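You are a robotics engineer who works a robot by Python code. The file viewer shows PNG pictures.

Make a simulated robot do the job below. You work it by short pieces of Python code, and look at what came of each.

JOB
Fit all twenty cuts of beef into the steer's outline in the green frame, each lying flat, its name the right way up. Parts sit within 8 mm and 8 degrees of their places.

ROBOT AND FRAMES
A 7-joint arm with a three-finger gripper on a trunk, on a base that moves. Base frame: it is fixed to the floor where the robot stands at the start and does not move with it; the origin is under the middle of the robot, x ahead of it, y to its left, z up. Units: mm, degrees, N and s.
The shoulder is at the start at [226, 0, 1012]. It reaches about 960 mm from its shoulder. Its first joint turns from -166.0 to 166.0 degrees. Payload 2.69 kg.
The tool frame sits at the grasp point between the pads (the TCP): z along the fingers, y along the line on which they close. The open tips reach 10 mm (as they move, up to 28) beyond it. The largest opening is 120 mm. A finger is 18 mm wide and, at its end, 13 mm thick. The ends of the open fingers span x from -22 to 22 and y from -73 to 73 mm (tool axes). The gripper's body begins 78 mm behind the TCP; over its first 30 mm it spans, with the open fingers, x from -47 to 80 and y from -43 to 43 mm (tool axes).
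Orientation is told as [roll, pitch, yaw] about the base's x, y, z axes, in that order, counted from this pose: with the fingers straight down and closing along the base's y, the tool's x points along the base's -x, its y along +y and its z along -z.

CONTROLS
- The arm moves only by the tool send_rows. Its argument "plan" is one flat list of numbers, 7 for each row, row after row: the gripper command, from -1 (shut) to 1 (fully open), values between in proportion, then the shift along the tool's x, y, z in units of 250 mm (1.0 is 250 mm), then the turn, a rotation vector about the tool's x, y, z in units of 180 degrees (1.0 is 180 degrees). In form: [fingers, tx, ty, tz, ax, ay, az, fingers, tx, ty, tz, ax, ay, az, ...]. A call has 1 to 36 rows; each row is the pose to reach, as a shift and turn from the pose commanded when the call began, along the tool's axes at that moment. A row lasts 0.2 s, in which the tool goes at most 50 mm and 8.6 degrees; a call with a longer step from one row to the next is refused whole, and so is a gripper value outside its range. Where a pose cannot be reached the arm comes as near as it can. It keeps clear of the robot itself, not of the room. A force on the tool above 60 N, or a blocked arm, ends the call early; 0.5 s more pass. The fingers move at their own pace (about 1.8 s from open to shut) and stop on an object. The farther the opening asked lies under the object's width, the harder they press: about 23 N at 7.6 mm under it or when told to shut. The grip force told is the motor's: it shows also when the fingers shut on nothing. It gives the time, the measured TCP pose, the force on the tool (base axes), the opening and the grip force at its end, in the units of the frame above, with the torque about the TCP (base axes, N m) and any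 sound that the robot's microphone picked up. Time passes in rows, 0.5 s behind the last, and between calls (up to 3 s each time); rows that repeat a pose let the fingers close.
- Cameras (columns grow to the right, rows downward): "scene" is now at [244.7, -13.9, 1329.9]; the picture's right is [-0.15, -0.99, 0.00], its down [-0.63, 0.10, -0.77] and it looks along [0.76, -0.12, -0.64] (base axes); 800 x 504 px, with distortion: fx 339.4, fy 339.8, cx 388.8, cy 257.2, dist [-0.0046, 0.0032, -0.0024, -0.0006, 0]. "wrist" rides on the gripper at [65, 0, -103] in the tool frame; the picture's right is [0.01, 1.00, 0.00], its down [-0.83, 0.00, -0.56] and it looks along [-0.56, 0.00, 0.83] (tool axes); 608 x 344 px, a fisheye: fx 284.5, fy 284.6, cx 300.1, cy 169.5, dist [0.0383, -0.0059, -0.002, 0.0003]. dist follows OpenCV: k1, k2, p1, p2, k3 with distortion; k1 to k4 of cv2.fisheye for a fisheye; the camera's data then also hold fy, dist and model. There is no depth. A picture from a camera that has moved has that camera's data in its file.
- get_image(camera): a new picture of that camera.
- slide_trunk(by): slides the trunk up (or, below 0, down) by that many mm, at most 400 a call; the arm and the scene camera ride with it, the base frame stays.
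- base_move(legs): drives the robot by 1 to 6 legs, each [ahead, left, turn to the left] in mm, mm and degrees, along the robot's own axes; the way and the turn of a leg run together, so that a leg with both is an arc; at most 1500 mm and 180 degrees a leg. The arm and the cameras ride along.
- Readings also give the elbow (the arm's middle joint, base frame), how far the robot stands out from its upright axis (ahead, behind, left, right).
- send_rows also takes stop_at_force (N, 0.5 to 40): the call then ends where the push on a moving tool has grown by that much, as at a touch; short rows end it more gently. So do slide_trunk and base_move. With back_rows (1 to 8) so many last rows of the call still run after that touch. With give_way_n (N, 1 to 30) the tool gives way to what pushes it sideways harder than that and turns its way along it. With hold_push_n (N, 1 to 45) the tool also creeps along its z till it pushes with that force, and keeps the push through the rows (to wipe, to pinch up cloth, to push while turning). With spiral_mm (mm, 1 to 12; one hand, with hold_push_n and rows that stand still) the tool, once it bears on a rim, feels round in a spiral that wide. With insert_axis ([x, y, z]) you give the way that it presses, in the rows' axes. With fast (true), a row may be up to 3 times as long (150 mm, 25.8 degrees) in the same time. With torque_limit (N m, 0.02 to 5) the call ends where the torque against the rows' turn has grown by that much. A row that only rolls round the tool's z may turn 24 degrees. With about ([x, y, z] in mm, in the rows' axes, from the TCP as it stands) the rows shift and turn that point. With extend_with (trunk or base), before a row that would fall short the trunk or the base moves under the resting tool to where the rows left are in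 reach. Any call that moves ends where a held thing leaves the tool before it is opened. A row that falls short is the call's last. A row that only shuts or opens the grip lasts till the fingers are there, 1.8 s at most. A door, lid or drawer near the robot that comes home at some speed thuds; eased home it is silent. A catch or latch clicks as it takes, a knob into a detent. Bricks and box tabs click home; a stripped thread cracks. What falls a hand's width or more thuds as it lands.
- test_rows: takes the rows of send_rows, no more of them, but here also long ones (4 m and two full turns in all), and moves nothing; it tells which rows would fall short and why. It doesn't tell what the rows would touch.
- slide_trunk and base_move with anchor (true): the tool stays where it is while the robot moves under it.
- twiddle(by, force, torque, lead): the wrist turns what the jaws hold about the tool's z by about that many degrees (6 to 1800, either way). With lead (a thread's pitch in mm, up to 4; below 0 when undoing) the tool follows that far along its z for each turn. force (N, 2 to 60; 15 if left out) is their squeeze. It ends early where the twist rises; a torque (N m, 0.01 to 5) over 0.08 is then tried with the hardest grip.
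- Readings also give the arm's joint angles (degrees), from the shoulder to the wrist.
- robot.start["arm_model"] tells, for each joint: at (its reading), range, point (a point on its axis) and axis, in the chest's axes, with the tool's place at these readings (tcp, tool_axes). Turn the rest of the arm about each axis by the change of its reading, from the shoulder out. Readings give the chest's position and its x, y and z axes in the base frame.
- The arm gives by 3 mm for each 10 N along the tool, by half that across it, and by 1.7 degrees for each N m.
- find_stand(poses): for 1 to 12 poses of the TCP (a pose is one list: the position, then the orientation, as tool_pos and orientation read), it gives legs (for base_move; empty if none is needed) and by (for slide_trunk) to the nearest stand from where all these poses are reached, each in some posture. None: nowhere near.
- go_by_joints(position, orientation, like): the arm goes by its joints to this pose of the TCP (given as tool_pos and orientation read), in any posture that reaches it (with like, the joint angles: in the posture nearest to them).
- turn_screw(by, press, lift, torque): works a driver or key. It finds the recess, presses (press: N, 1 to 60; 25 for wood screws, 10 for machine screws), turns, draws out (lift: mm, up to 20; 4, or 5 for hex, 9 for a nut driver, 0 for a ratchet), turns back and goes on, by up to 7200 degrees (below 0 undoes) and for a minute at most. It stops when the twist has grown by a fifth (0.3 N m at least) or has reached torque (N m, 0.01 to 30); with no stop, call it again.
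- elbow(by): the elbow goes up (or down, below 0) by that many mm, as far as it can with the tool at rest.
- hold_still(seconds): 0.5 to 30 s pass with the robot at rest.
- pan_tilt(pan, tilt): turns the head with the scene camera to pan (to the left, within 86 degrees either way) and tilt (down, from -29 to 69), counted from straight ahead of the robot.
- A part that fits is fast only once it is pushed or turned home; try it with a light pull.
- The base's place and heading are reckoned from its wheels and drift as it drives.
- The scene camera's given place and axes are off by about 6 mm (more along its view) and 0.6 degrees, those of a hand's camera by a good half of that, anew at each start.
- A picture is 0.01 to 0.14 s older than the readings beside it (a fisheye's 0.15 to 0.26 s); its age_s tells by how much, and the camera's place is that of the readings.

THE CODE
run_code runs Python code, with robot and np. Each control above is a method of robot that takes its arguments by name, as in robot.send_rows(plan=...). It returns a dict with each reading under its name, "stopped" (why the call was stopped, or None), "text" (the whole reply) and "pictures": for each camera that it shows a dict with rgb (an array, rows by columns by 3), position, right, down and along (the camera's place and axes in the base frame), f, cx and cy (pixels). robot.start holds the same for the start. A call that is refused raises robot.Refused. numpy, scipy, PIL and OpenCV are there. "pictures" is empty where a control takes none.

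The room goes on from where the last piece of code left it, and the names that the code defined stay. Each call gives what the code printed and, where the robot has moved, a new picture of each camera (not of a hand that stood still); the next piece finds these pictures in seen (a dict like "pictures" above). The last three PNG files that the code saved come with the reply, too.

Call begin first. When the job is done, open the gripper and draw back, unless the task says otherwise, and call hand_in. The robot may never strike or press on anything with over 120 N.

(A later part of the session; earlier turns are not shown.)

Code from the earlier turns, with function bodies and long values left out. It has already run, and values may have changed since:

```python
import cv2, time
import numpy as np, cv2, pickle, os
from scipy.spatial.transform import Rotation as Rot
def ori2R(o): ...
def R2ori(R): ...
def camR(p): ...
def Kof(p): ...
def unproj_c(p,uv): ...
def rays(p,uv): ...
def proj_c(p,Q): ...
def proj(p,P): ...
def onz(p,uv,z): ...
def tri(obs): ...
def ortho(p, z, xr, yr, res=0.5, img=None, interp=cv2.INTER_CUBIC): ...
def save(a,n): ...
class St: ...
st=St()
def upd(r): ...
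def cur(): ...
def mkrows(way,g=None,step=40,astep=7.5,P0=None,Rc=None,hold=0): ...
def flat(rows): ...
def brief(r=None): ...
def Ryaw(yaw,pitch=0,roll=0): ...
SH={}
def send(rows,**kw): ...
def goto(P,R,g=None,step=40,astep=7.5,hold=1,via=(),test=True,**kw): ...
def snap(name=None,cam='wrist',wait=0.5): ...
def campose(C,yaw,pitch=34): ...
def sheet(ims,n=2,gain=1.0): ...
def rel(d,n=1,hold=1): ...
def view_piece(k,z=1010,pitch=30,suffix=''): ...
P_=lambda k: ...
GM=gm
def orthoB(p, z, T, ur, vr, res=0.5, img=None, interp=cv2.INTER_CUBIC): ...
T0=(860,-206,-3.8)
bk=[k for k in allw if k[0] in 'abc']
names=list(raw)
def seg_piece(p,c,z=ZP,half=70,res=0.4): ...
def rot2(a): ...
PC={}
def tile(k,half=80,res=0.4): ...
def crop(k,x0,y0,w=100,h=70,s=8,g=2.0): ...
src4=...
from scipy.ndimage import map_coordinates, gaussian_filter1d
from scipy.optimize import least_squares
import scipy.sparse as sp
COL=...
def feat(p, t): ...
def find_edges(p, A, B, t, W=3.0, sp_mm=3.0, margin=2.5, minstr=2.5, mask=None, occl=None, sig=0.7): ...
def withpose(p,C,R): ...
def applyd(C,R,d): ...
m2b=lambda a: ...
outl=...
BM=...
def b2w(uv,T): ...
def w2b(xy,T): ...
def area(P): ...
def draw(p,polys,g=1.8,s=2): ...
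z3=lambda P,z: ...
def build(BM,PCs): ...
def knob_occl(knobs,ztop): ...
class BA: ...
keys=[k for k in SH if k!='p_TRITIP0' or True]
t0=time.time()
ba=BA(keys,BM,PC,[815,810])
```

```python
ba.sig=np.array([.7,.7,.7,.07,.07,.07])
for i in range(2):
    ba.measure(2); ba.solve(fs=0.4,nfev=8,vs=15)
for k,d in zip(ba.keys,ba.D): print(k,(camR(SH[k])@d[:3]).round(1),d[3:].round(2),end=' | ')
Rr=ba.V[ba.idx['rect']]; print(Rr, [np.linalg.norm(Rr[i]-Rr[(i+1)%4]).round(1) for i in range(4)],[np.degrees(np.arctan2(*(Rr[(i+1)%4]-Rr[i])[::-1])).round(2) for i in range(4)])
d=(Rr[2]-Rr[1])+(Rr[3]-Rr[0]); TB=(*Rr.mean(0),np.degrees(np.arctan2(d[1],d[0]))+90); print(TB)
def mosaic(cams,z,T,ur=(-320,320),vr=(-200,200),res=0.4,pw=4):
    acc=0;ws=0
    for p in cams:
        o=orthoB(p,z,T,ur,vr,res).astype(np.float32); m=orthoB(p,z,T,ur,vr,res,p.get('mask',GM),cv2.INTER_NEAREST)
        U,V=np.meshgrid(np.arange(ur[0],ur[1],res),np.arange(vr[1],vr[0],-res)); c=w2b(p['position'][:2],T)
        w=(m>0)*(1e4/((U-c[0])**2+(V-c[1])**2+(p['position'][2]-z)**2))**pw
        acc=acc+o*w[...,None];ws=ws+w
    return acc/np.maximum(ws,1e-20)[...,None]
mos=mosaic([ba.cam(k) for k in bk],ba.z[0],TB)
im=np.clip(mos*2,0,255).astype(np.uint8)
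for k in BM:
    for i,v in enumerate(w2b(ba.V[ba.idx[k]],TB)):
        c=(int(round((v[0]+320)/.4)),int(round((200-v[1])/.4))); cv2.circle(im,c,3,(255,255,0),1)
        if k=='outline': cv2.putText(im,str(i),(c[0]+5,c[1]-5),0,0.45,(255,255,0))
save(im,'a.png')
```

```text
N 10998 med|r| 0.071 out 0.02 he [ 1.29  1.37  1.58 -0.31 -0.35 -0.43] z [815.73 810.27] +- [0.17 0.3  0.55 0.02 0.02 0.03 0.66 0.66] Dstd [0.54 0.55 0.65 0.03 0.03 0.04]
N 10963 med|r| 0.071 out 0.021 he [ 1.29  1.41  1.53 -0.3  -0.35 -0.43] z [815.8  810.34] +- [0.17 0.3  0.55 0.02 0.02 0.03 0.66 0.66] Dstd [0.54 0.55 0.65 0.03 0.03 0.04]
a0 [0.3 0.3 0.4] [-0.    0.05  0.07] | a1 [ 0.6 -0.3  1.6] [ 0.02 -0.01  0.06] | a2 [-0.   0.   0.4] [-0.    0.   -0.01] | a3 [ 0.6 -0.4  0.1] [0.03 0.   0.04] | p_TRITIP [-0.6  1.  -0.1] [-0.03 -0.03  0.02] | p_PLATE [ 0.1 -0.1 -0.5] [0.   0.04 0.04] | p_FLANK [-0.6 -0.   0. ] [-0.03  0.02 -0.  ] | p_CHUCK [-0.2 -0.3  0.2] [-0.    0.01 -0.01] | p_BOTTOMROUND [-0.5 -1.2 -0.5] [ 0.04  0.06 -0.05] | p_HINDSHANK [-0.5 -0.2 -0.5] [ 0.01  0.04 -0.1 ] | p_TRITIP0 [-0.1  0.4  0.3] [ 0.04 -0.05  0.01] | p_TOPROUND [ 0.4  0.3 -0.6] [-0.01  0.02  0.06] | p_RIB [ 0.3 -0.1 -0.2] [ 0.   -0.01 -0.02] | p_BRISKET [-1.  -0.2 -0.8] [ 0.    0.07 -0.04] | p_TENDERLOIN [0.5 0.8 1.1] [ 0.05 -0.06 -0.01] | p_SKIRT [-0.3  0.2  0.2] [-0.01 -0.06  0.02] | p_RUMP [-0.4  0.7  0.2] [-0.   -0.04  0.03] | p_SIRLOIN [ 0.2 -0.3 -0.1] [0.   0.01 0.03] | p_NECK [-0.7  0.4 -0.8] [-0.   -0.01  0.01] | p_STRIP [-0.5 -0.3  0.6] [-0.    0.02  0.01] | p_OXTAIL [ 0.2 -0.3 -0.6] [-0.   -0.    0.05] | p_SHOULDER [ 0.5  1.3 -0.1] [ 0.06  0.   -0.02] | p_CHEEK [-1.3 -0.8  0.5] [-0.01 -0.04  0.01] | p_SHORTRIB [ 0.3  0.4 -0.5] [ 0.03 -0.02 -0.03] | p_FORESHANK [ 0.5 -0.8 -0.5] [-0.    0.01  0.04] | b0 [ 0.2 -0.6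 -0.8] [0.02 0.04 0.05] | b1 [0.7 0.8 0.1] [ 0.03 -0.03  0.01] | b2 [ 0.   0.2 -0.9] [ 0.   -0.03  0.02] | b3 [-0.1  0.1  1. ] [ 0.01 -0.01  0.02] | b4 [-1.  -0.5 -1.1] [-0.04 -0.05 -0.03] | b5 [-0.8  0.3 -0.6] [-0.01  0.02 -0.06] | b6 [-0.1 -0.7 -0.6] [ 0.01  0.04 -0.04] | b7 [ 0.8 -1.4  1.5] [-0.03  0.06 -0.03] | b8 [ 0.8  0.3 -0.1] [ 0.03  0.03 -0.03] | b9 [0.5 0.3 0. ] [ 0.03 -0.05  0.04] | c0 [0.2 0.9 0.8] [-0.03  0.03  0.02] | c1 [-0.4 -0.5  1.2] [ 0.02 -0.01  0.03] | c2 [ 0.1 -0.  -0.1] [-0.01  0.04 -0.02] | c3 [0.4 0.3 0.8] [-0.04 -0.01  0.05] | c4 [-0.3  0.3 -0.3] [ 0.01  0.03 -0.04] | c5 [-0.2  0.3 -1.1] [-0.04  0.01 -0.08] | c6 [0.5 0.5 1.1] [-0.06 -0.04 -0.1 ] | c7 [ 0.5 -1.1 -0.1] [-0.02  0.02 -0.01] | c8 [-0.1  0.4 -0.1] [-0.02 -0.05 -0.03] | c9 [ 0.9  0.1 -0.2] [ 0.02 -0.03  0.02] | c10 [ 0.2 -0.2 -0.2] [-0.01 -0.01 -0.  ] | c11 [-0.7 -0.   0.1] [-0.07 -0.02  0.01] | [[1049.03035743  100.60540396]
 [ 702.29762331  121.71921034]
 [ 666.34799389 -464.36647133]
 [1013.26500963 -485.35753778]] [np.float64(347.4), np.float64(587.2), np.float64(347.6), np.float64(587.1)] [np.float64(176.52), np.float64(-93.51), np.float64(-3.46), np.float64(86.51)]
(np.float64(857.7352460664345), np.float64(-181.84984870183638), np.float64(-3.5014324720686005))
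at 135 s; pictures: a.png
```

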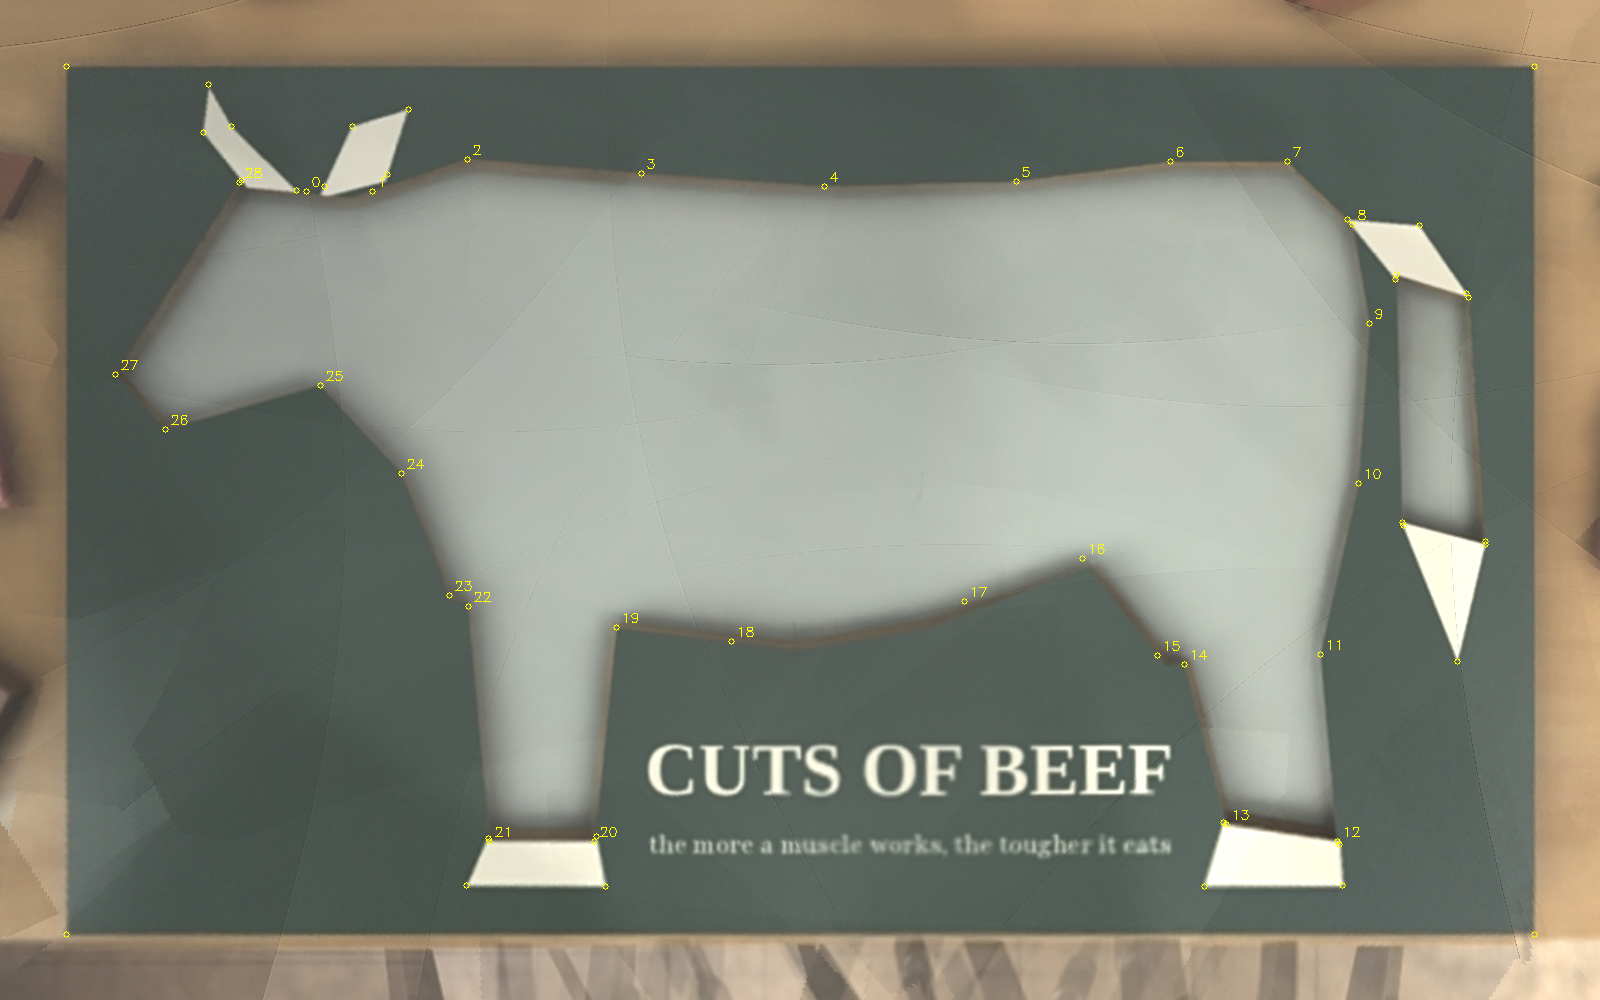

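```python
T0=TB
for k in BM: BM[k]=(w2b(ba.V[ba.idx[k]],TB),BM[k][1])
O=BM['outline'][0].copy()
O[18]=m2b([(800,650)])[0];O[17]=m2b([(940,622)])[0];O[15]=m2b([(1166,667)])[0]; O[28]=m2b([(238,186)])[0]; O[1]=m2b([(355,197)])[0]; O[3]=m2b([(650,174)])[0]
O=O[1:]
BM['outline']=(O,'green')
BM['ear']=(m2b([(408,110),(352,127),(320,196),(386,181)]),'white')
for k in names: PC[k]['poly']=(ba.V[ba.idx[k]]-PC[k]['pos'])@rot2(PC[k]['ang'])
_b=build
def build(BM,PCs):
    V,zg,E,idx=_b(BM,PCs); o=idx['outline']
    E=[e for e in E if not(e[0]==o[0])]
    E.append((o[0],o[1],'green','outline')); E.append((o[-1],o[0],'white','outline'))
    return V,zg,E,idx
ba2=BA(keys,BM,PC,ba.z,ba.he,ba.D); ba2.sig=np.array([.65,.65,.65,.06,.06,.06])
for W,vs in ((3,1),(2,1),(1.5,1.5)):
    ba2.measure(W); ba2.solve(fs=0.4,nfev=6,vs=vs)
ba=ba2
for k in BM: BM[k]=(w2b(ba.V[ba.idx[k]],TB),BM[k][1])
print(BM['outline'][0].round(1).tolist()); print(BM['tail'][0].round(1).tolist())
# per-edge residual stats
jj=ba.M[:,1].astype(int)
for j,e in enumerate(ba.E):
    r=ba.r[jj==j]
    if len(r)<8 or np.percentile(np.abs(r),75)>0.25: print(e,len(r),np.percentile(np.abs(r),[50,75]).round(2) if len(r) else '')
ims=[]
for k in names:
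    p=ba.cam('p_'+k); T=(*PC[k]['pos'],PC[k]['ang']+90); o=orthoB(p,ba.z[1],T,(-80,80),(-80,80),0.45); o=np.clip(o*(130/np.median(o[...,0])),0,255).astype(np.uint8)
    L=w2b(ba.V[ba.idx[k]],T); PC[k]['poly']=L
    for v in L: cv2.circle(o,(int(round((v[0]+80)/.45*16)),int(round((80-v[1])/.45*16))),40,(0,255,255),1,cv2.LINE_AA,4)
    ims.append(o)
save(sheet(ims,5),'a.png')
```

```text
N 11049 med|r| 0.073 out 0.03 he [ 1.31  1.42  1.52 -0.31 -0.35 -0.43] z [815.8  810.35] +- [0.12 0.17 0.42 0.02 0.01 0.02 0.45 0.45] Dstd [0.53 0.55 0.64 0.02 0.03 0.04]
N 11049 med|r| 0.072 out 0.019 he [ 1.3   1.43  1.52 -0.3  -0.35 -0.42] z [815.82 810.35] +- [0.12 0.17 0.42 0.02 0.01 0.02 0.45 0.45] Dstd [0.54 0.55 0.64 0.02 0.03 0.04]
N 11025 med|r| 0.071 out 0.011 he [ 1.3   1.42  1.52 -0.31 -0.35 -0.42] z [815.81 810.35] +- [0.13 0.19 0.43 0.02 0.01 0.02 0.47 0.48] Dstd [0.54 0.55 0.64 0.02 0.03 0.04]
[[-178.5, 121.1], [-133.4, 136.6], [-60.1, 130.6], [9.5, 125.5], [86.4, 127.7], [148.0, 135.4], [194.7, 135.5], [220.9, 110.3], [227.8, 70.8], [223.3, 6.7], [208.0, -61.5], [214.6, -136.3], [170.3, -129.7], [153.4, -64.0], [145.6, -65.2], [111.8, -22.0], [55.1, -49.4], [0.4, -59.8], [-73.5, -50.9], [-82.2, -136.4], [-124.3, -136.4], [-133.0, -41.6], [-140.0, -38.5], [-159.5, 10.8], [-192.2, 46.1], [-254.0, 28.4], [-273.9, 50.6], [-225.6, 125.5]]
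[[238.5, 90.2], [267.3, 81.2], [274.0, -17.6], [240.7, -8.8]]
(13, 14, 'green', 'outline') 5 [0.24 0.37]
(15, 16, 'green', 'outline') 99 [0.75 1.14]
(16, 17, 'green', 'outline') 58 [0.32 0.59]
(17, 18, 'green', 'outline') 156 [0.13 0.29]
(21, 22, 'green', 'outline') 13 [0.41 0.81]
(22, 23, 'green', 'outline') 128 [0.13 0.26]
(23, 24, 'green', 'outline') 116 [0.19 0.31]
(63, 64, 'brown', 'NECK') 40 [0.13 0.26]
(65, 66, 'brown', 'SIRLOIN') 19 [0.16 0.33]
(66, 67, 'brown', 'SIRLOIN') 35 [0.15 0.27]
(74, 75, 'brown', 'SKIRT') 18 [0.24 0.31]
(75, 76, 'brown', 'SKIRT') 23 [0.19 0.47]
(76, 77, 'brown', 'SKIRT') 32 [0.24 0.48]
(77, 74, 'brown', 'SKIRT') 76 [0.16 0.25]
(78, 79, 'cream', 'TRITIP') 23 [0.18 1.1 ]
(80, 81, 'cream', 'TRITIP') 38 [0.21 0.26]
(98, 99, 'brown', 'OXTAIL') 31 [0.17 0.36]
(99, 100, 'brown', 'OXTAIL') 6 [0.19 0.45]
(100, 101, 'brown', 'OXTAIL') 75 [0.18 0.39]
(116, 117, 'brown', 'FORESHANK') 42 [0.16 0.3 ]
(118, 115, 'brown', 'FORESHANK') 23 [0.15 0.25]
(0, 1, 'green', 'outline') 122 [0.17 0.27]
(27, 0, 'white', 'outline') 101 [0.12 0.33]
at 135 s; pictures: a.png
```

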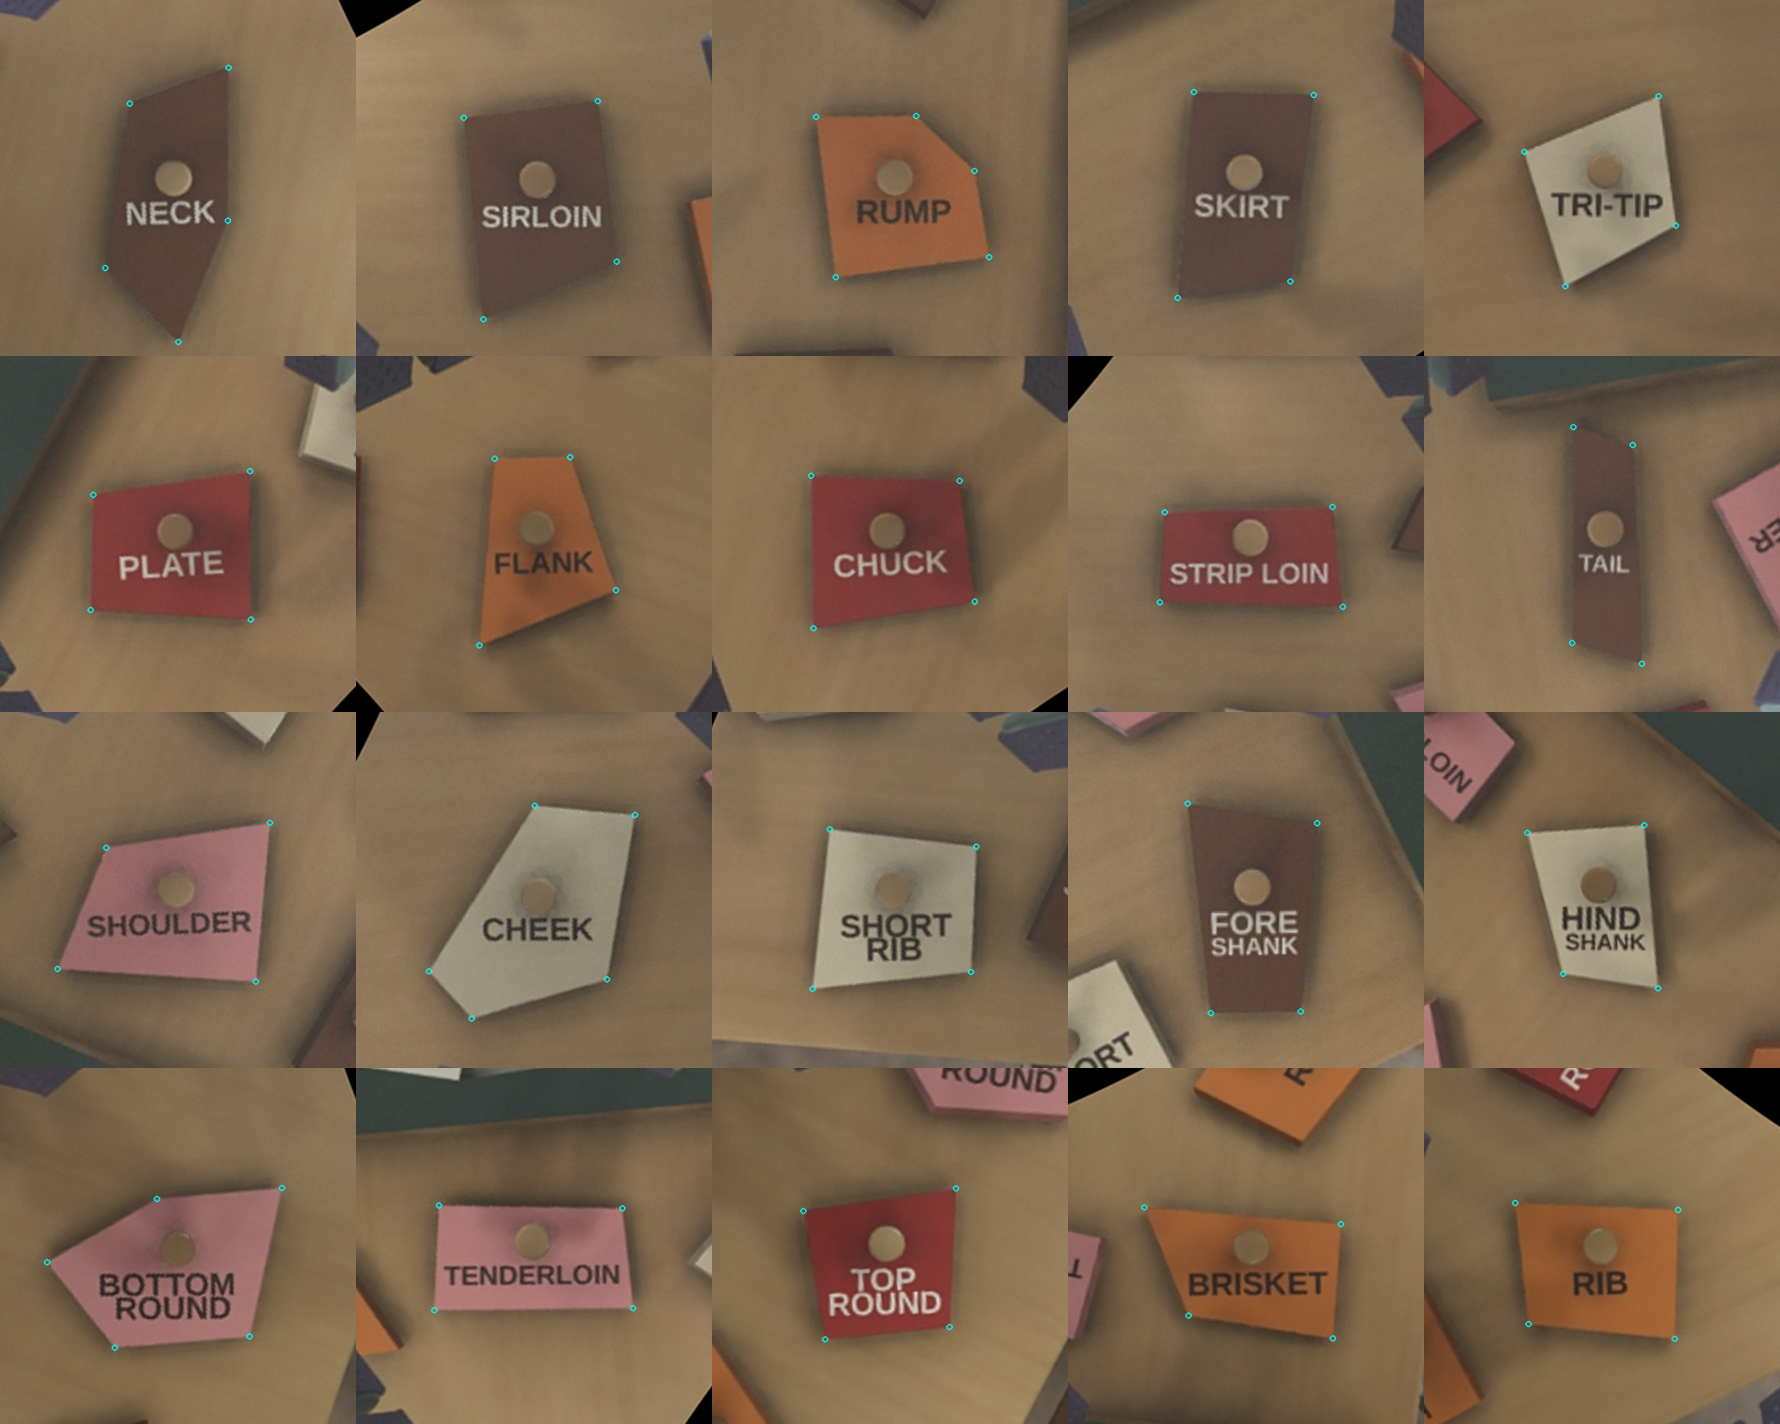

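```python
def fit_knob(p,c,z,r0=7.3,t='knob'):
    # circle on the knob's top, any contrast
    c=np.array(c,float); r=r0; im=p['rgb'].astype(np.float32)
    for W in (4,2,1.2):
        a=np.linspace(0,2*np.pi,48,endpoint=False); e=np.stack([np.cos(a),np.sin(a)],1); ds=np.arange(-W-1,W+1.01,0.1)
        X=c+e[:,None]*(r+ds)[None,:,None]; uv=proj(p,z3(X.reshape(-1,2),z)).reshape(48,len(ds),2)
        pr=np.stack([map_coordinates(im[...,i],[uv[...,1],uv[...,0]],order=1) for i in range(3)],-1)
        g=gaussian_filter1d(pr,4,axis=1,order=1); g=np.linalg.norm(g,axis=2)+2*np.linalg.norm(g-g.mean(2,keepdims=True),axis=2); g[:,np.abs(ds)>W]=0
        i=g.argmax(1); P=c+e*(r+ds[i])[:,None]
        s_=least_squares(lambda x:np.r_[np.linalg.norm(P-x[:2],axis=1)-x[2],2*(x[2]-r0)],[*c,r],loss='cauchy',f_scale=0.25); c,r=s_.x[:2],s_.x[2]
    return c,r,np.median(np.abs(s_.fun))
KN={}
for k in names:
    p=ba.cam('p_'+k); c0=onz(p,proj(SH['p_'+k],[*PC[k]['pos'],827]),829)[0,:2]
    KN[k]=fit_knob(p,c0,829); print(k,np.round(KN[k][0]-PC[k]['pos'],1),np.round(KN[k][1:],2),np.round(KN[k][0]-p['position'][:2]))
ims=[]
for k,v in (('SIRLOIN','p_RUMP'),('STRIP','p_OXTAIL'),('TOPROUND','p_RIB'),('FORESHANK','p_SHORTRIB'),('CHUCK','p_FLANK'),('RIB','p_BRISKET')):
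    p=ba.cam(v); c=KN[k][0]; a=np.linspace(0,2*np.pi,24,endpoint=False); cir=c+7.3*np.stack([np.cos(a),np.sin(a)],1)
    im=draw(p,[(z3(cir,829),(0,255,255)),(z3(ba.V[ba.idx[k]],ba.z[1]),(0,255,0)),(z3(ba.V[ba.idx[k]],800),(255,255,0))],s=5,g=1.6)
    u=(proj(p,[*c,815])[0]*5).astype(int); im=np.pad(im,((300,300),(300,300),(0,0))); ims.append(im[u[1]+50:u[1]+550,u[0]+20:u[0]+580])
save(sheet(ims,3),'a.png')
mos=mosaic([ba.cam(k) for k in bk],ba.z[0],TB,(-170,230),(-90,30),0.25)
im=np.clip(mos*2,0,255).astype(np.uint8)
for i,v in enumerate(BM['outline'][0]):
    c=(int(round((v[0]+170)/.25)),int(round((30-v[1])/.25))); cv2.circle(im,c,3,(255,255,0),1); cv2.putText(im,str(i),(c[0]+5,c[1]-5),0,0.45,(255,255,0))
save(im,'b.png')
```

```text
NECK [-2.8 -1.2] [7.3  0.09] [7. 8.]
SIRLOIN [-2.6 -1.5] [7.41 0.1 ] [18.  1.]
RUMP [-2.9 -0. ] [7.31 0.09] [ 8. -4.]
SKIRT [-2.8 -0. ] [7.28 0.09] [2. 5.]
TRITIP [-3.   1.5] [7.34 0.09] [0. 3.]
PLATE [-2.6  0.3] [7.28 0.08] [7. 2.]
FLANK [-2.6  1.1] [7.28 0.1 ] [  1. -11.]
CHUCK [-2.6  1.2] [7.21 0.01] [ 8. -1.]
STRIP [-2.7 -2.3] [7.32 0.1 ] [11.  4.]
OXTAIL [-1.7 -1.6] [7.35 0.08] [-1. -2.]
SHOULDER [-1.  -0.5] [7.19 0.1 ] [1. 4.]
CHEEK [-2.8 -3. ] [7.39 0.22] [-0. 14.]
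SHORTRIB [-1.  -1.8] [7.35 0.09] [9. 3.]
FORESHANK [-0.9 -2.8] [7.36 0.1 ] [ 7. -2.]
HINDSHANK [-2.6  1.3] [7.35 0.09] [ 0. -4.]
BOTTOMROUND [-2.8  0.7] [7.44 0.09] [15. -6.]
TENDERLOIN [-1.   2.3] [7.34 0.09] [ 6. -5.]
TOPROUND [-1.5  2.9] [7.31 0.1 ] [ 18. -10.]
BRISKET [-2.8  2.1] [7.2  0.09] [  6. -18.]
RIB [-1.1  2. ] [7.23 0.1 ] [ 14. -16.]
at 135 s; pictures: a.png, b.png
```

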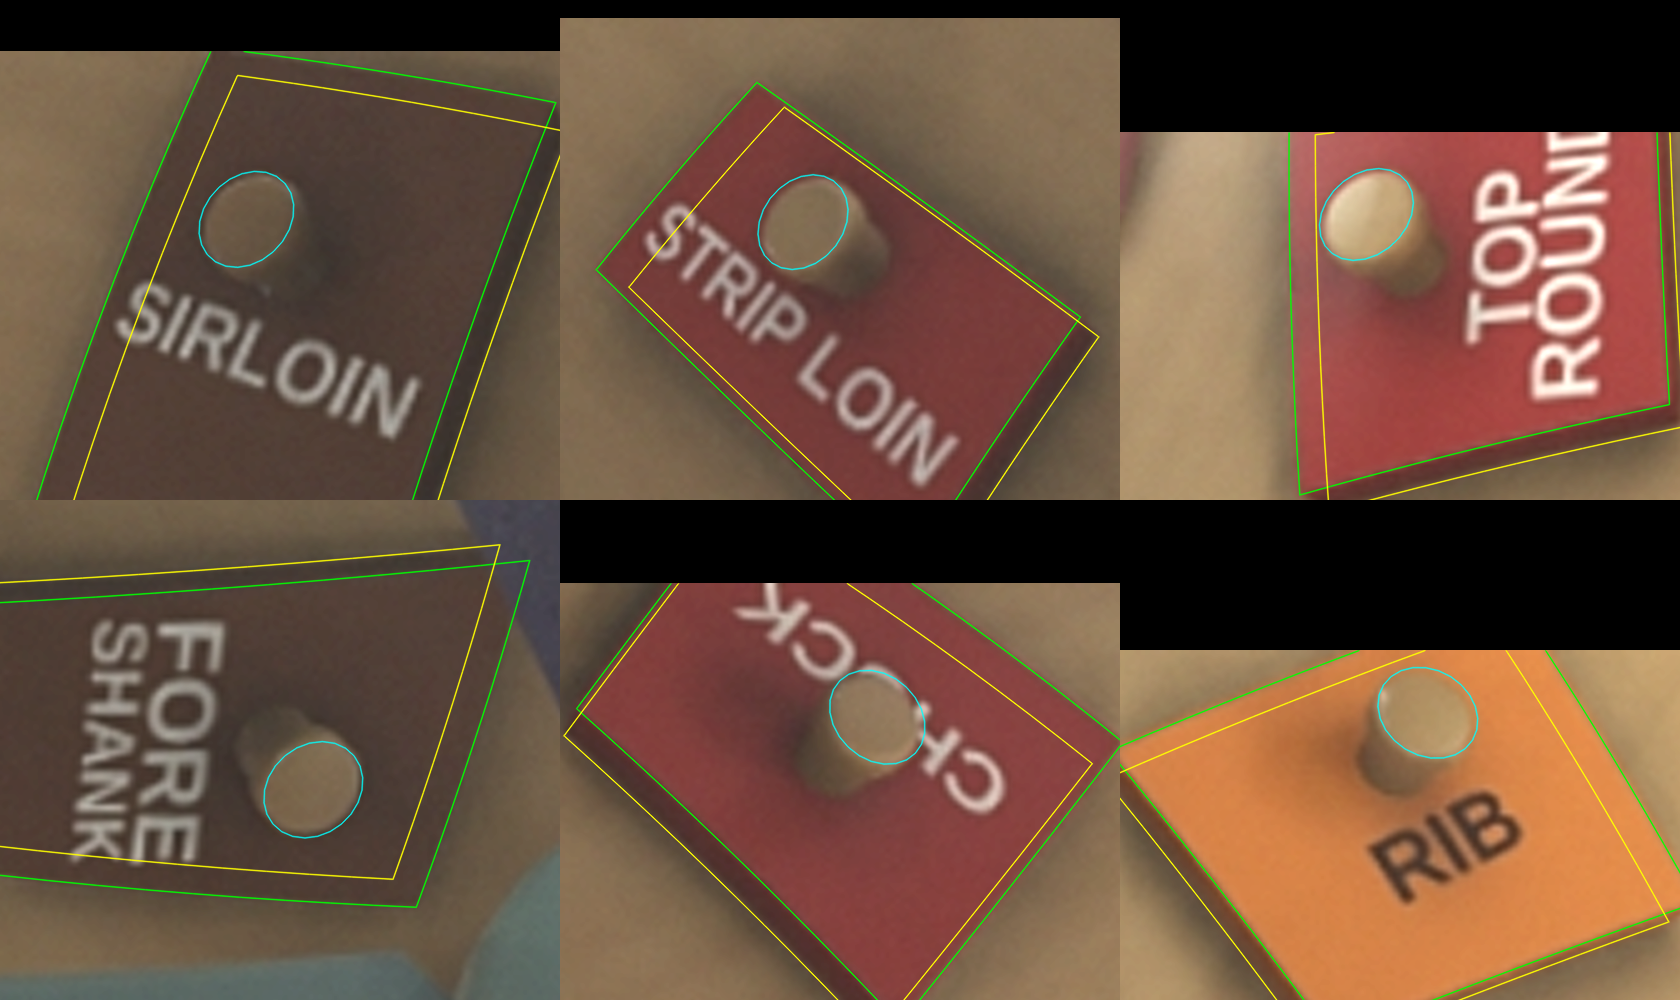

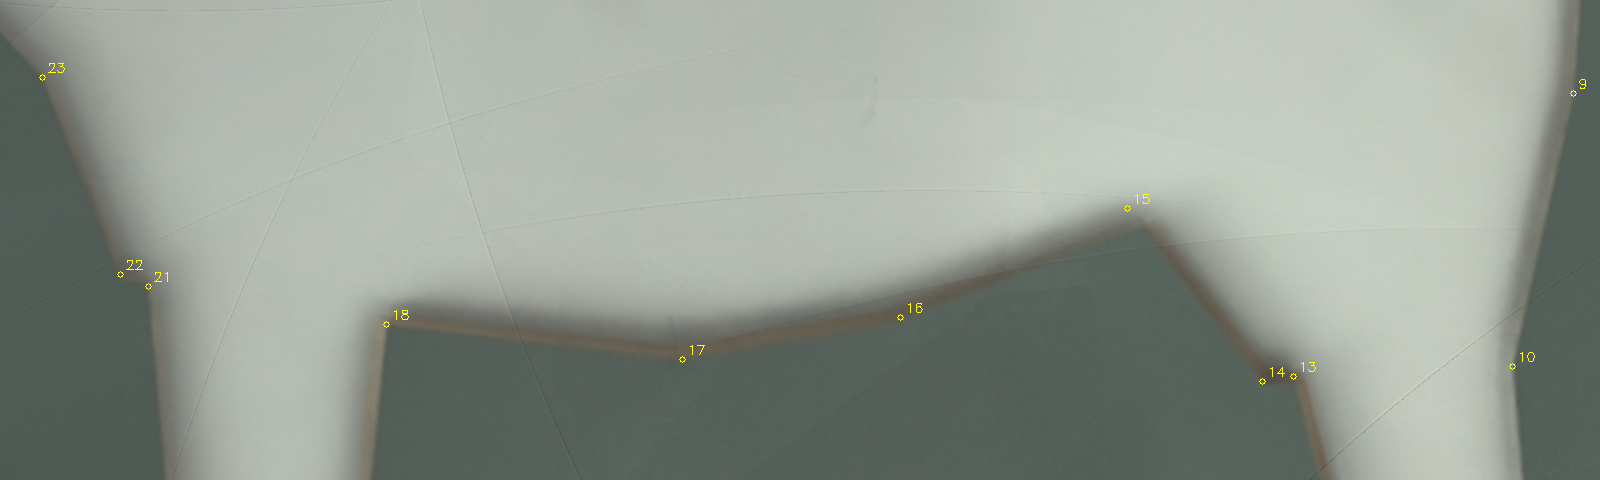

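```python
O=BM['outline'][0].copy(); O[15]=(115.7,-26.4); O[13]=(153.6,-65.3);O[14]=(146.5,-66.3); BM['outline']=(O,'green')
ba2=BA(keys,BM,PC,ba.z,ba.he,ba.D); ba2.sig=np.array([.65,.65,.65,.06,.06,.06])
for W,vs in ((2,1),(1.5,1.5)):
    ba2.measure(W); ba2.solve(fs=0.4,nfev=6,vs=vs)
ba=ba2
for k in BM: BM[k]=(w2b(ba.V[ba.idx[k]],TB),BM[k][1])
print(BM['outline'][0][12:19].round(1))
for k in names:
    PC[k]['pos']=KN[k][0]; PC[k]['poly']=(ba.V[ba.idx[k]]-PC[k]['pos'])@rot2(PC[k]['ang'])
init={'CHEEK':(-243,83),'NECK':(-180,84),'CHUCK':(-119,109),'SHOULDER':(-120,45),'BRISKET':(-126,-15),'FORESHANK':(-126,-83),'RIB':(-46,107),'SHORTRIB':(-46,43),'PLATE':(-47,-18),'STRIP':(28,110),'TENDERLOIN':(28,63),'SKIRT':(8,-5),'FLANK':(60,-2),'SIRLOIN':(96,94),'TRITIP':(110,21),'RUMP':(162,105),'TOPROUND':(170,42),'BOTTOMROUND':(150,-25),'HINDSHANK':(162,-90),'OXTAIL':(232,42)}
LAY={k:np.array([init[k][0]+23,init[k][1]+2,0.]) for k in names}
def lp(k,x=None): x=LAY[k] if x is None else x; return x[:2]+PC[k]['poly']@rot2(x[2]).T
def pairs(LAY,tol):
    out=[]; walls=[BM['outline'][0],BM['tail'][0]]
    for k in names:
        P=lp(k)
        for i in range(len(P)):
            a,b=P[i],P[(i+1)%len(P)]; L=np.linalg.norm(b-a); e=(b-a)/L
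            for o,Q in [(m,lp(m)) for m in names if m>k]+list(enumerate(walls)):
                for j in range(len(Q)):
                    c,d=Q[j],Q[(j+1)%len(Q)]; f=(d-c)/np.linalg.norm(d-c)
                    if e@f>-0.993: continue
                    s0,s1=max(0,(d-a)@e),min(L,(c-a)@e)
                    if s1-s0<14: continue
                    if abs(np.cross(f,a+e*(s0+s1)/2-c))<tol: out.append((k,i,o,j,s0/L,s1/L))
    return out
def gaps(prs,LAY):
    walls=[BM['outline'][0],BM['tail'][0]]; G=[]; PP={k:lp(k,LAY[k]) for k in names}
    for k,i,o,j,s0,s1 in prs:
        P=PP[k]; Q=walls[o] if isinstance(o,int) else PP[o]; a,b=P[i],P[(i+1)%len(P)]; c,d=Q[j],Q[(j+1)%len(Q)]; f=(d-c)/np.linalg.norm(d-c)
        G.append([-np.cross(f,a+(b-a)*s-c) for s in (s0,s1)])
    return np.array(G)
for tol in (12,6,5):
    prs=pairs(LAY,tol); isw=np.array([isinstance(p[2],int) for p in prs])
    def f(x):
        L={k:x[2+3*i:5+3*i] for i,k in enumerate(names)}
        return (gaps(prs,L)-np.where(isw,x[1],x[0])[:,None]).ravel()
    so=least_squares(f,np.r_[1,1,np.concatenate([LAY[k] for k in names])],loss='soft_l1',f_scale=0.5)
    LAY={k:so.x[2+3*i:5+3*i] for i,k in enumerate(names)}; print(len(prs),so.x[:2],np.abs(so.fun).mean(),np.abs(so.fun).max())
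for p,g in zip(prs,gaps(prs,LAY)): print(p[0],p[2],g.round(1),end='; ')
print({k:LAY[k].round(1).tolist() for k in names})
def drawlay(poses,res=0.36):
    im=np.full((int(310/res),int(580/res),3),30,np.uint8); f=lambda P:np.round(np.c_[(P[:,0]+290)/res,(155-P[:,1])/res]*16).astype(np.int32)
    for k in('outline','tail'): cv2.fillPoly(im,[f(BM[k][0])],(255,255,255),cv2.LINE_AA,4)
    cc={'brown':(110,70,60),'red':(170,50,60),'orange':(220,120,50),'cream':(190,185,150),'pink':(220,130,140)}
    for k,x in poses.items():
        cv2.fillPoly(im,[f(lp(k,x))],cc[COL[k]],cv2.LINE_AA,4); c=f(x[None,:2])[0]//16; cv2.circle(im,tuple(int(v) for v in c),int(7.3/res),(0,0,0),1); cv2.putText(im,k,(int(c[0])-40,int(c[1])+40),0,0.5,(0,0,0))
    return im
save(drawlay(LAY),'a.png')
```

```text
N 10981 med|r| 0.071 out 0.015 he [ 1.3   1.43  1.52 -0.3  -0.35 -0.42] z [815.82 810.35] +- [0.12 0.17 0.42 0.02 0.01 0.02 0.45 0.45] Dstd [0.54 0.55 0.64 0.02 0.03 0.04]
N 10970 med|r| 0.071 out 0.009 he [ 1.3   1.43  1.52 -0.3  -0.35 -0.42] z [815.82 810.36] +- [0.13 0.19 0.43 0.02 0.01 0.02 0.47 0.48] Dstd [0.54 0.55 0.64 0.02 0.03 0.04]
[[ 170.3 -129.7]
 [ 153.3  -63.9]
 [ 145.6  -65.3]
 [ 115.1  -26.2]
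 [  54.6  -49.6]
 [   0.3  -59.8]
 [ -73.5  -50.9]]
59 [1.40553763 0.77915543] 0.08695860796713628 0.7371599157206229
60 [1.40895888 0.77990323] 0.0862111428388426 0.7369008095405043
60 [1.40896908 0.77990037] 0.08621042085723339 0.73689732557071
NECK 0 [0.8 1. ]; NECK SHOULDER [1.3 1.2]; NECK 0 [1.  0.6]; SIRLOIN TRITIP [1.4 1.5]; SIRLOIN 0 [0.8 0.8]; SIRLOIN STRIP [1.5 1.4]; SIRLOIN TENDERLOIN [1.4 1.4]; RUMP TOPROUND [1.4 1.4]; RUMP 0 [0.9 0.7]; RUMP 0 [0.7 0.9]; RUMP 0 [0.7 0.9]; RUMP SIRLOIN [1.4 1.4]; SKIRT TENDERLOIN [1.4 1.5]; SKIRT 0 [1.1 0.5]; PLATE SHORTRIB [1.4 1.3]; PLATE 0 [0.6 0.8]; PLATE SKIRT [1.5 1.5]; FLANK TRITIP [1.4 1.6]; FLANK TENDERLOIN [1.4 1.3]; FLANK SKIRT [1.5 1.4]; FLANK 0 [0.8 0.7]; CHUCK 0 [0.8 0.9]; CHUCK NECK [1.5 1.6]; CHUCK SHOULDER [1.5 1.4]; CHUCK RIB [1.6 1.5]; STRIP TENDERLOIN [1.5 1.3]; STRIP 0 [0.7 0.8]; OXTAIL 1 [0.8 1. ]; OXTAIL 1 [0. 1.]; OXTAIL 1 [0.9 0.8]; OXTAIL 1 [0.7 0.6]; CHEEK 0 [0.8 0.7]; CHEEK 0 [0.7 0.6]; CHEEK 0 [0.8 0.7]; CHEEK NECK [1.2 1.4]; CHEEK 0 [0.7 0.6]; SHORTRIB SKIRT [1.4 1.3]; SHORTRIB TENDERLOIN [1.4 1.3]; SHORTRIB SHOULDER [1.3 1.3]; FORESHANK 0 [0.6 0.8]; FORESHANK 0 [0.9 0.8]; FORESHANK 0 [0.8 0.9]; HINDSHANK 0 [0.8 0.8]; HINDSHANK 0 [0.7 0.7]; HINDSHANK 0 [0.7 0.9]; BOTTOMROUND TRITIP [1.5 1.3]; BOTTOMROUND 0 [0.8 0.8]; BOTTOMROUND HINDSHANK [1.3 1.4]; BOTTOMROUND 0 [0.9 0.8]; BOTTOMROUND TOPROUND [1.3 1.4]; TOPROUND TRITIP [1.5 1.4]; TOPROUND 0 [0.8 0.9]; BRISKET FORESHANK [1.3 1.4]; BRISKET PLATE [1.5 1.6]; BRISKET SHOULDER [1.4 1.4]; BRISKET 0 [0.9 1. ]; RIB SHORTRIB [1.4 1.3]; RIB STRIP [1.4 1.5]; RIB TENDERLOIN [1.5 1.4]; RIB 0 [0.7 0.8]; {'NECK': [-160.8, 85.5, -1.6], 'SIRLOIN': [120.9, 97.4, 0.1], 'RUMP': [185.3, 106.8, -0.2], 'SKIRT': [28.7, -1.5, 1.6], 'TRITIP': [132.5, 26.7, 0.9], 'PLATE':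 [-33.3, -17.2, -3.3], 'FLANK': [80.0, 2.2, -1.0], 'CHUCK': [-100.0, 109.6, -2.7], 'STRIP': [49.5, 112.1, -0.1], 'OXTAIL': [255.0, 43.0, 1.5], 'SHOULDER': [-104.6, 45.2, -1.8], 'CHEEK': [-222.1, 84.4, -0.2], 'SHORTRIB': [-31.4, 45.4, -0.7], 'FORESHANK': [-103.7, -80.2, -1.0], 'HINDSHANK': [187.1, -88.9, 0.3], 'BOTTOMROUND': [174.1, -22.2, -0.4], 'TENDERLOIN': [49.5, 66.2, -0.5], 'TOPROUND': [193.5, 44.2, -1.2], 'BRISKET': [-109.9, -10.2, -0.6], 'RIB': [-26.9, 107.6, -1.7]}
at 135 s; pictures: a.png
```

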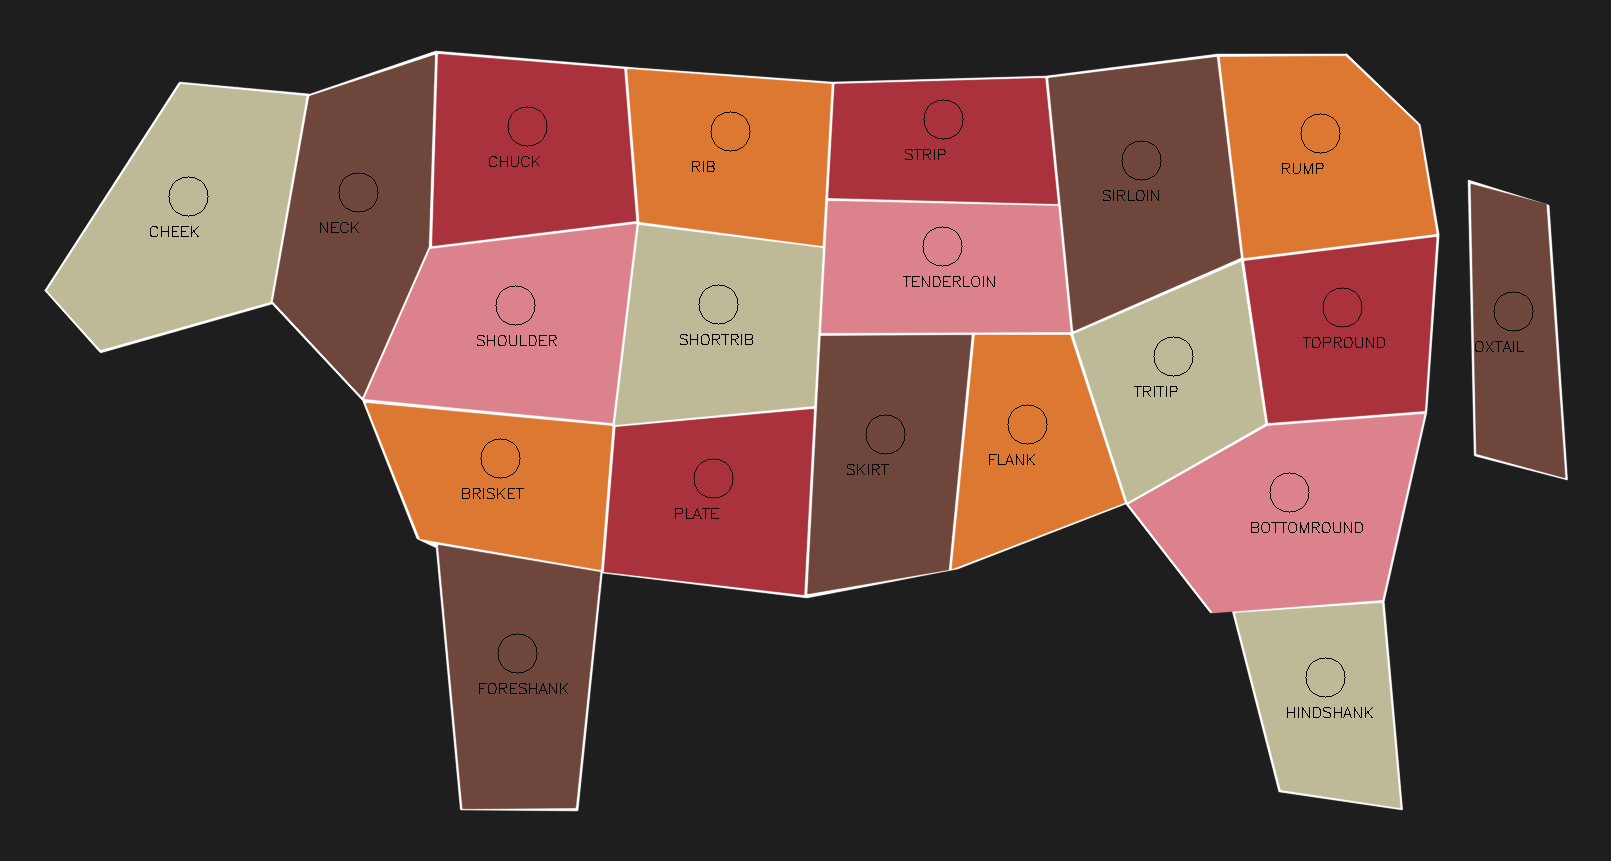

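```python
HE=ba.he.copy(); ZB,ZP=ba.z
pickle.dump(dict(BM=BM,PC=PC,LAY=LAY,HE=HE,ZB=ZB,ZP=ZP,TB=TB,GM=GM),open('model.pk','wb'))
gw=lambda w:w/60-1
def grip(w):
    st.g=gw(w) if w>0 else -1; return send([[st.g,0,0,0,0,0,0]])
goto([*b2w((-225,-60),TB),900],Ryaw(176.5),hold=2)
ims=[];ims2=[]
for w in (60,30,14):
    grip(w); p=snap('g%d'%w); ims.append(p['rgb']); brief(); ims2.append(snap('gs%d'%w,'scene',0)['rgb'])
save(sheet([cv2.resize(i,None,fx=1.4,fy=1.4) for i in ims],2,2.0),'a.png')
```

```text
t 138.9 pos [808.3, 45.7, 900.1] ori [0.0, 0.1, 176.7] F [0.2, 0.0, 0.2] w 59.9 gf 0.1 q [-108.3, 100.9, 73.7, 123.6, 71.8, 97.1, -18.6] elb [465.0, 147.2, 1080.8] stop None
t 140.2 pos [808.3, 45.7, 900.1] ori [0.0, 0.1, 176.7] F [0.0, 0.4, 0.2] w 30.0 gf 0.1 q [-108.3, 100.9, 73.7, 123.6, 71.8, 97.1, -18.6] elb [465.0, 147.2, 1080.8] stop None
t 141.3 pos [808.3, 45.7, 900.1] ori [0.0, 0.1, 176.7] F [0.0, 0.4, -0.1] w 13.8 gf 0.1 q [-108.3, 100.9, 73.7, 123.6, 71.8, 97.1, -18.6] elb [465.0, 147.2, 1080.8] stop None
at 141 s; pictures: scene, wrist, a.png
```

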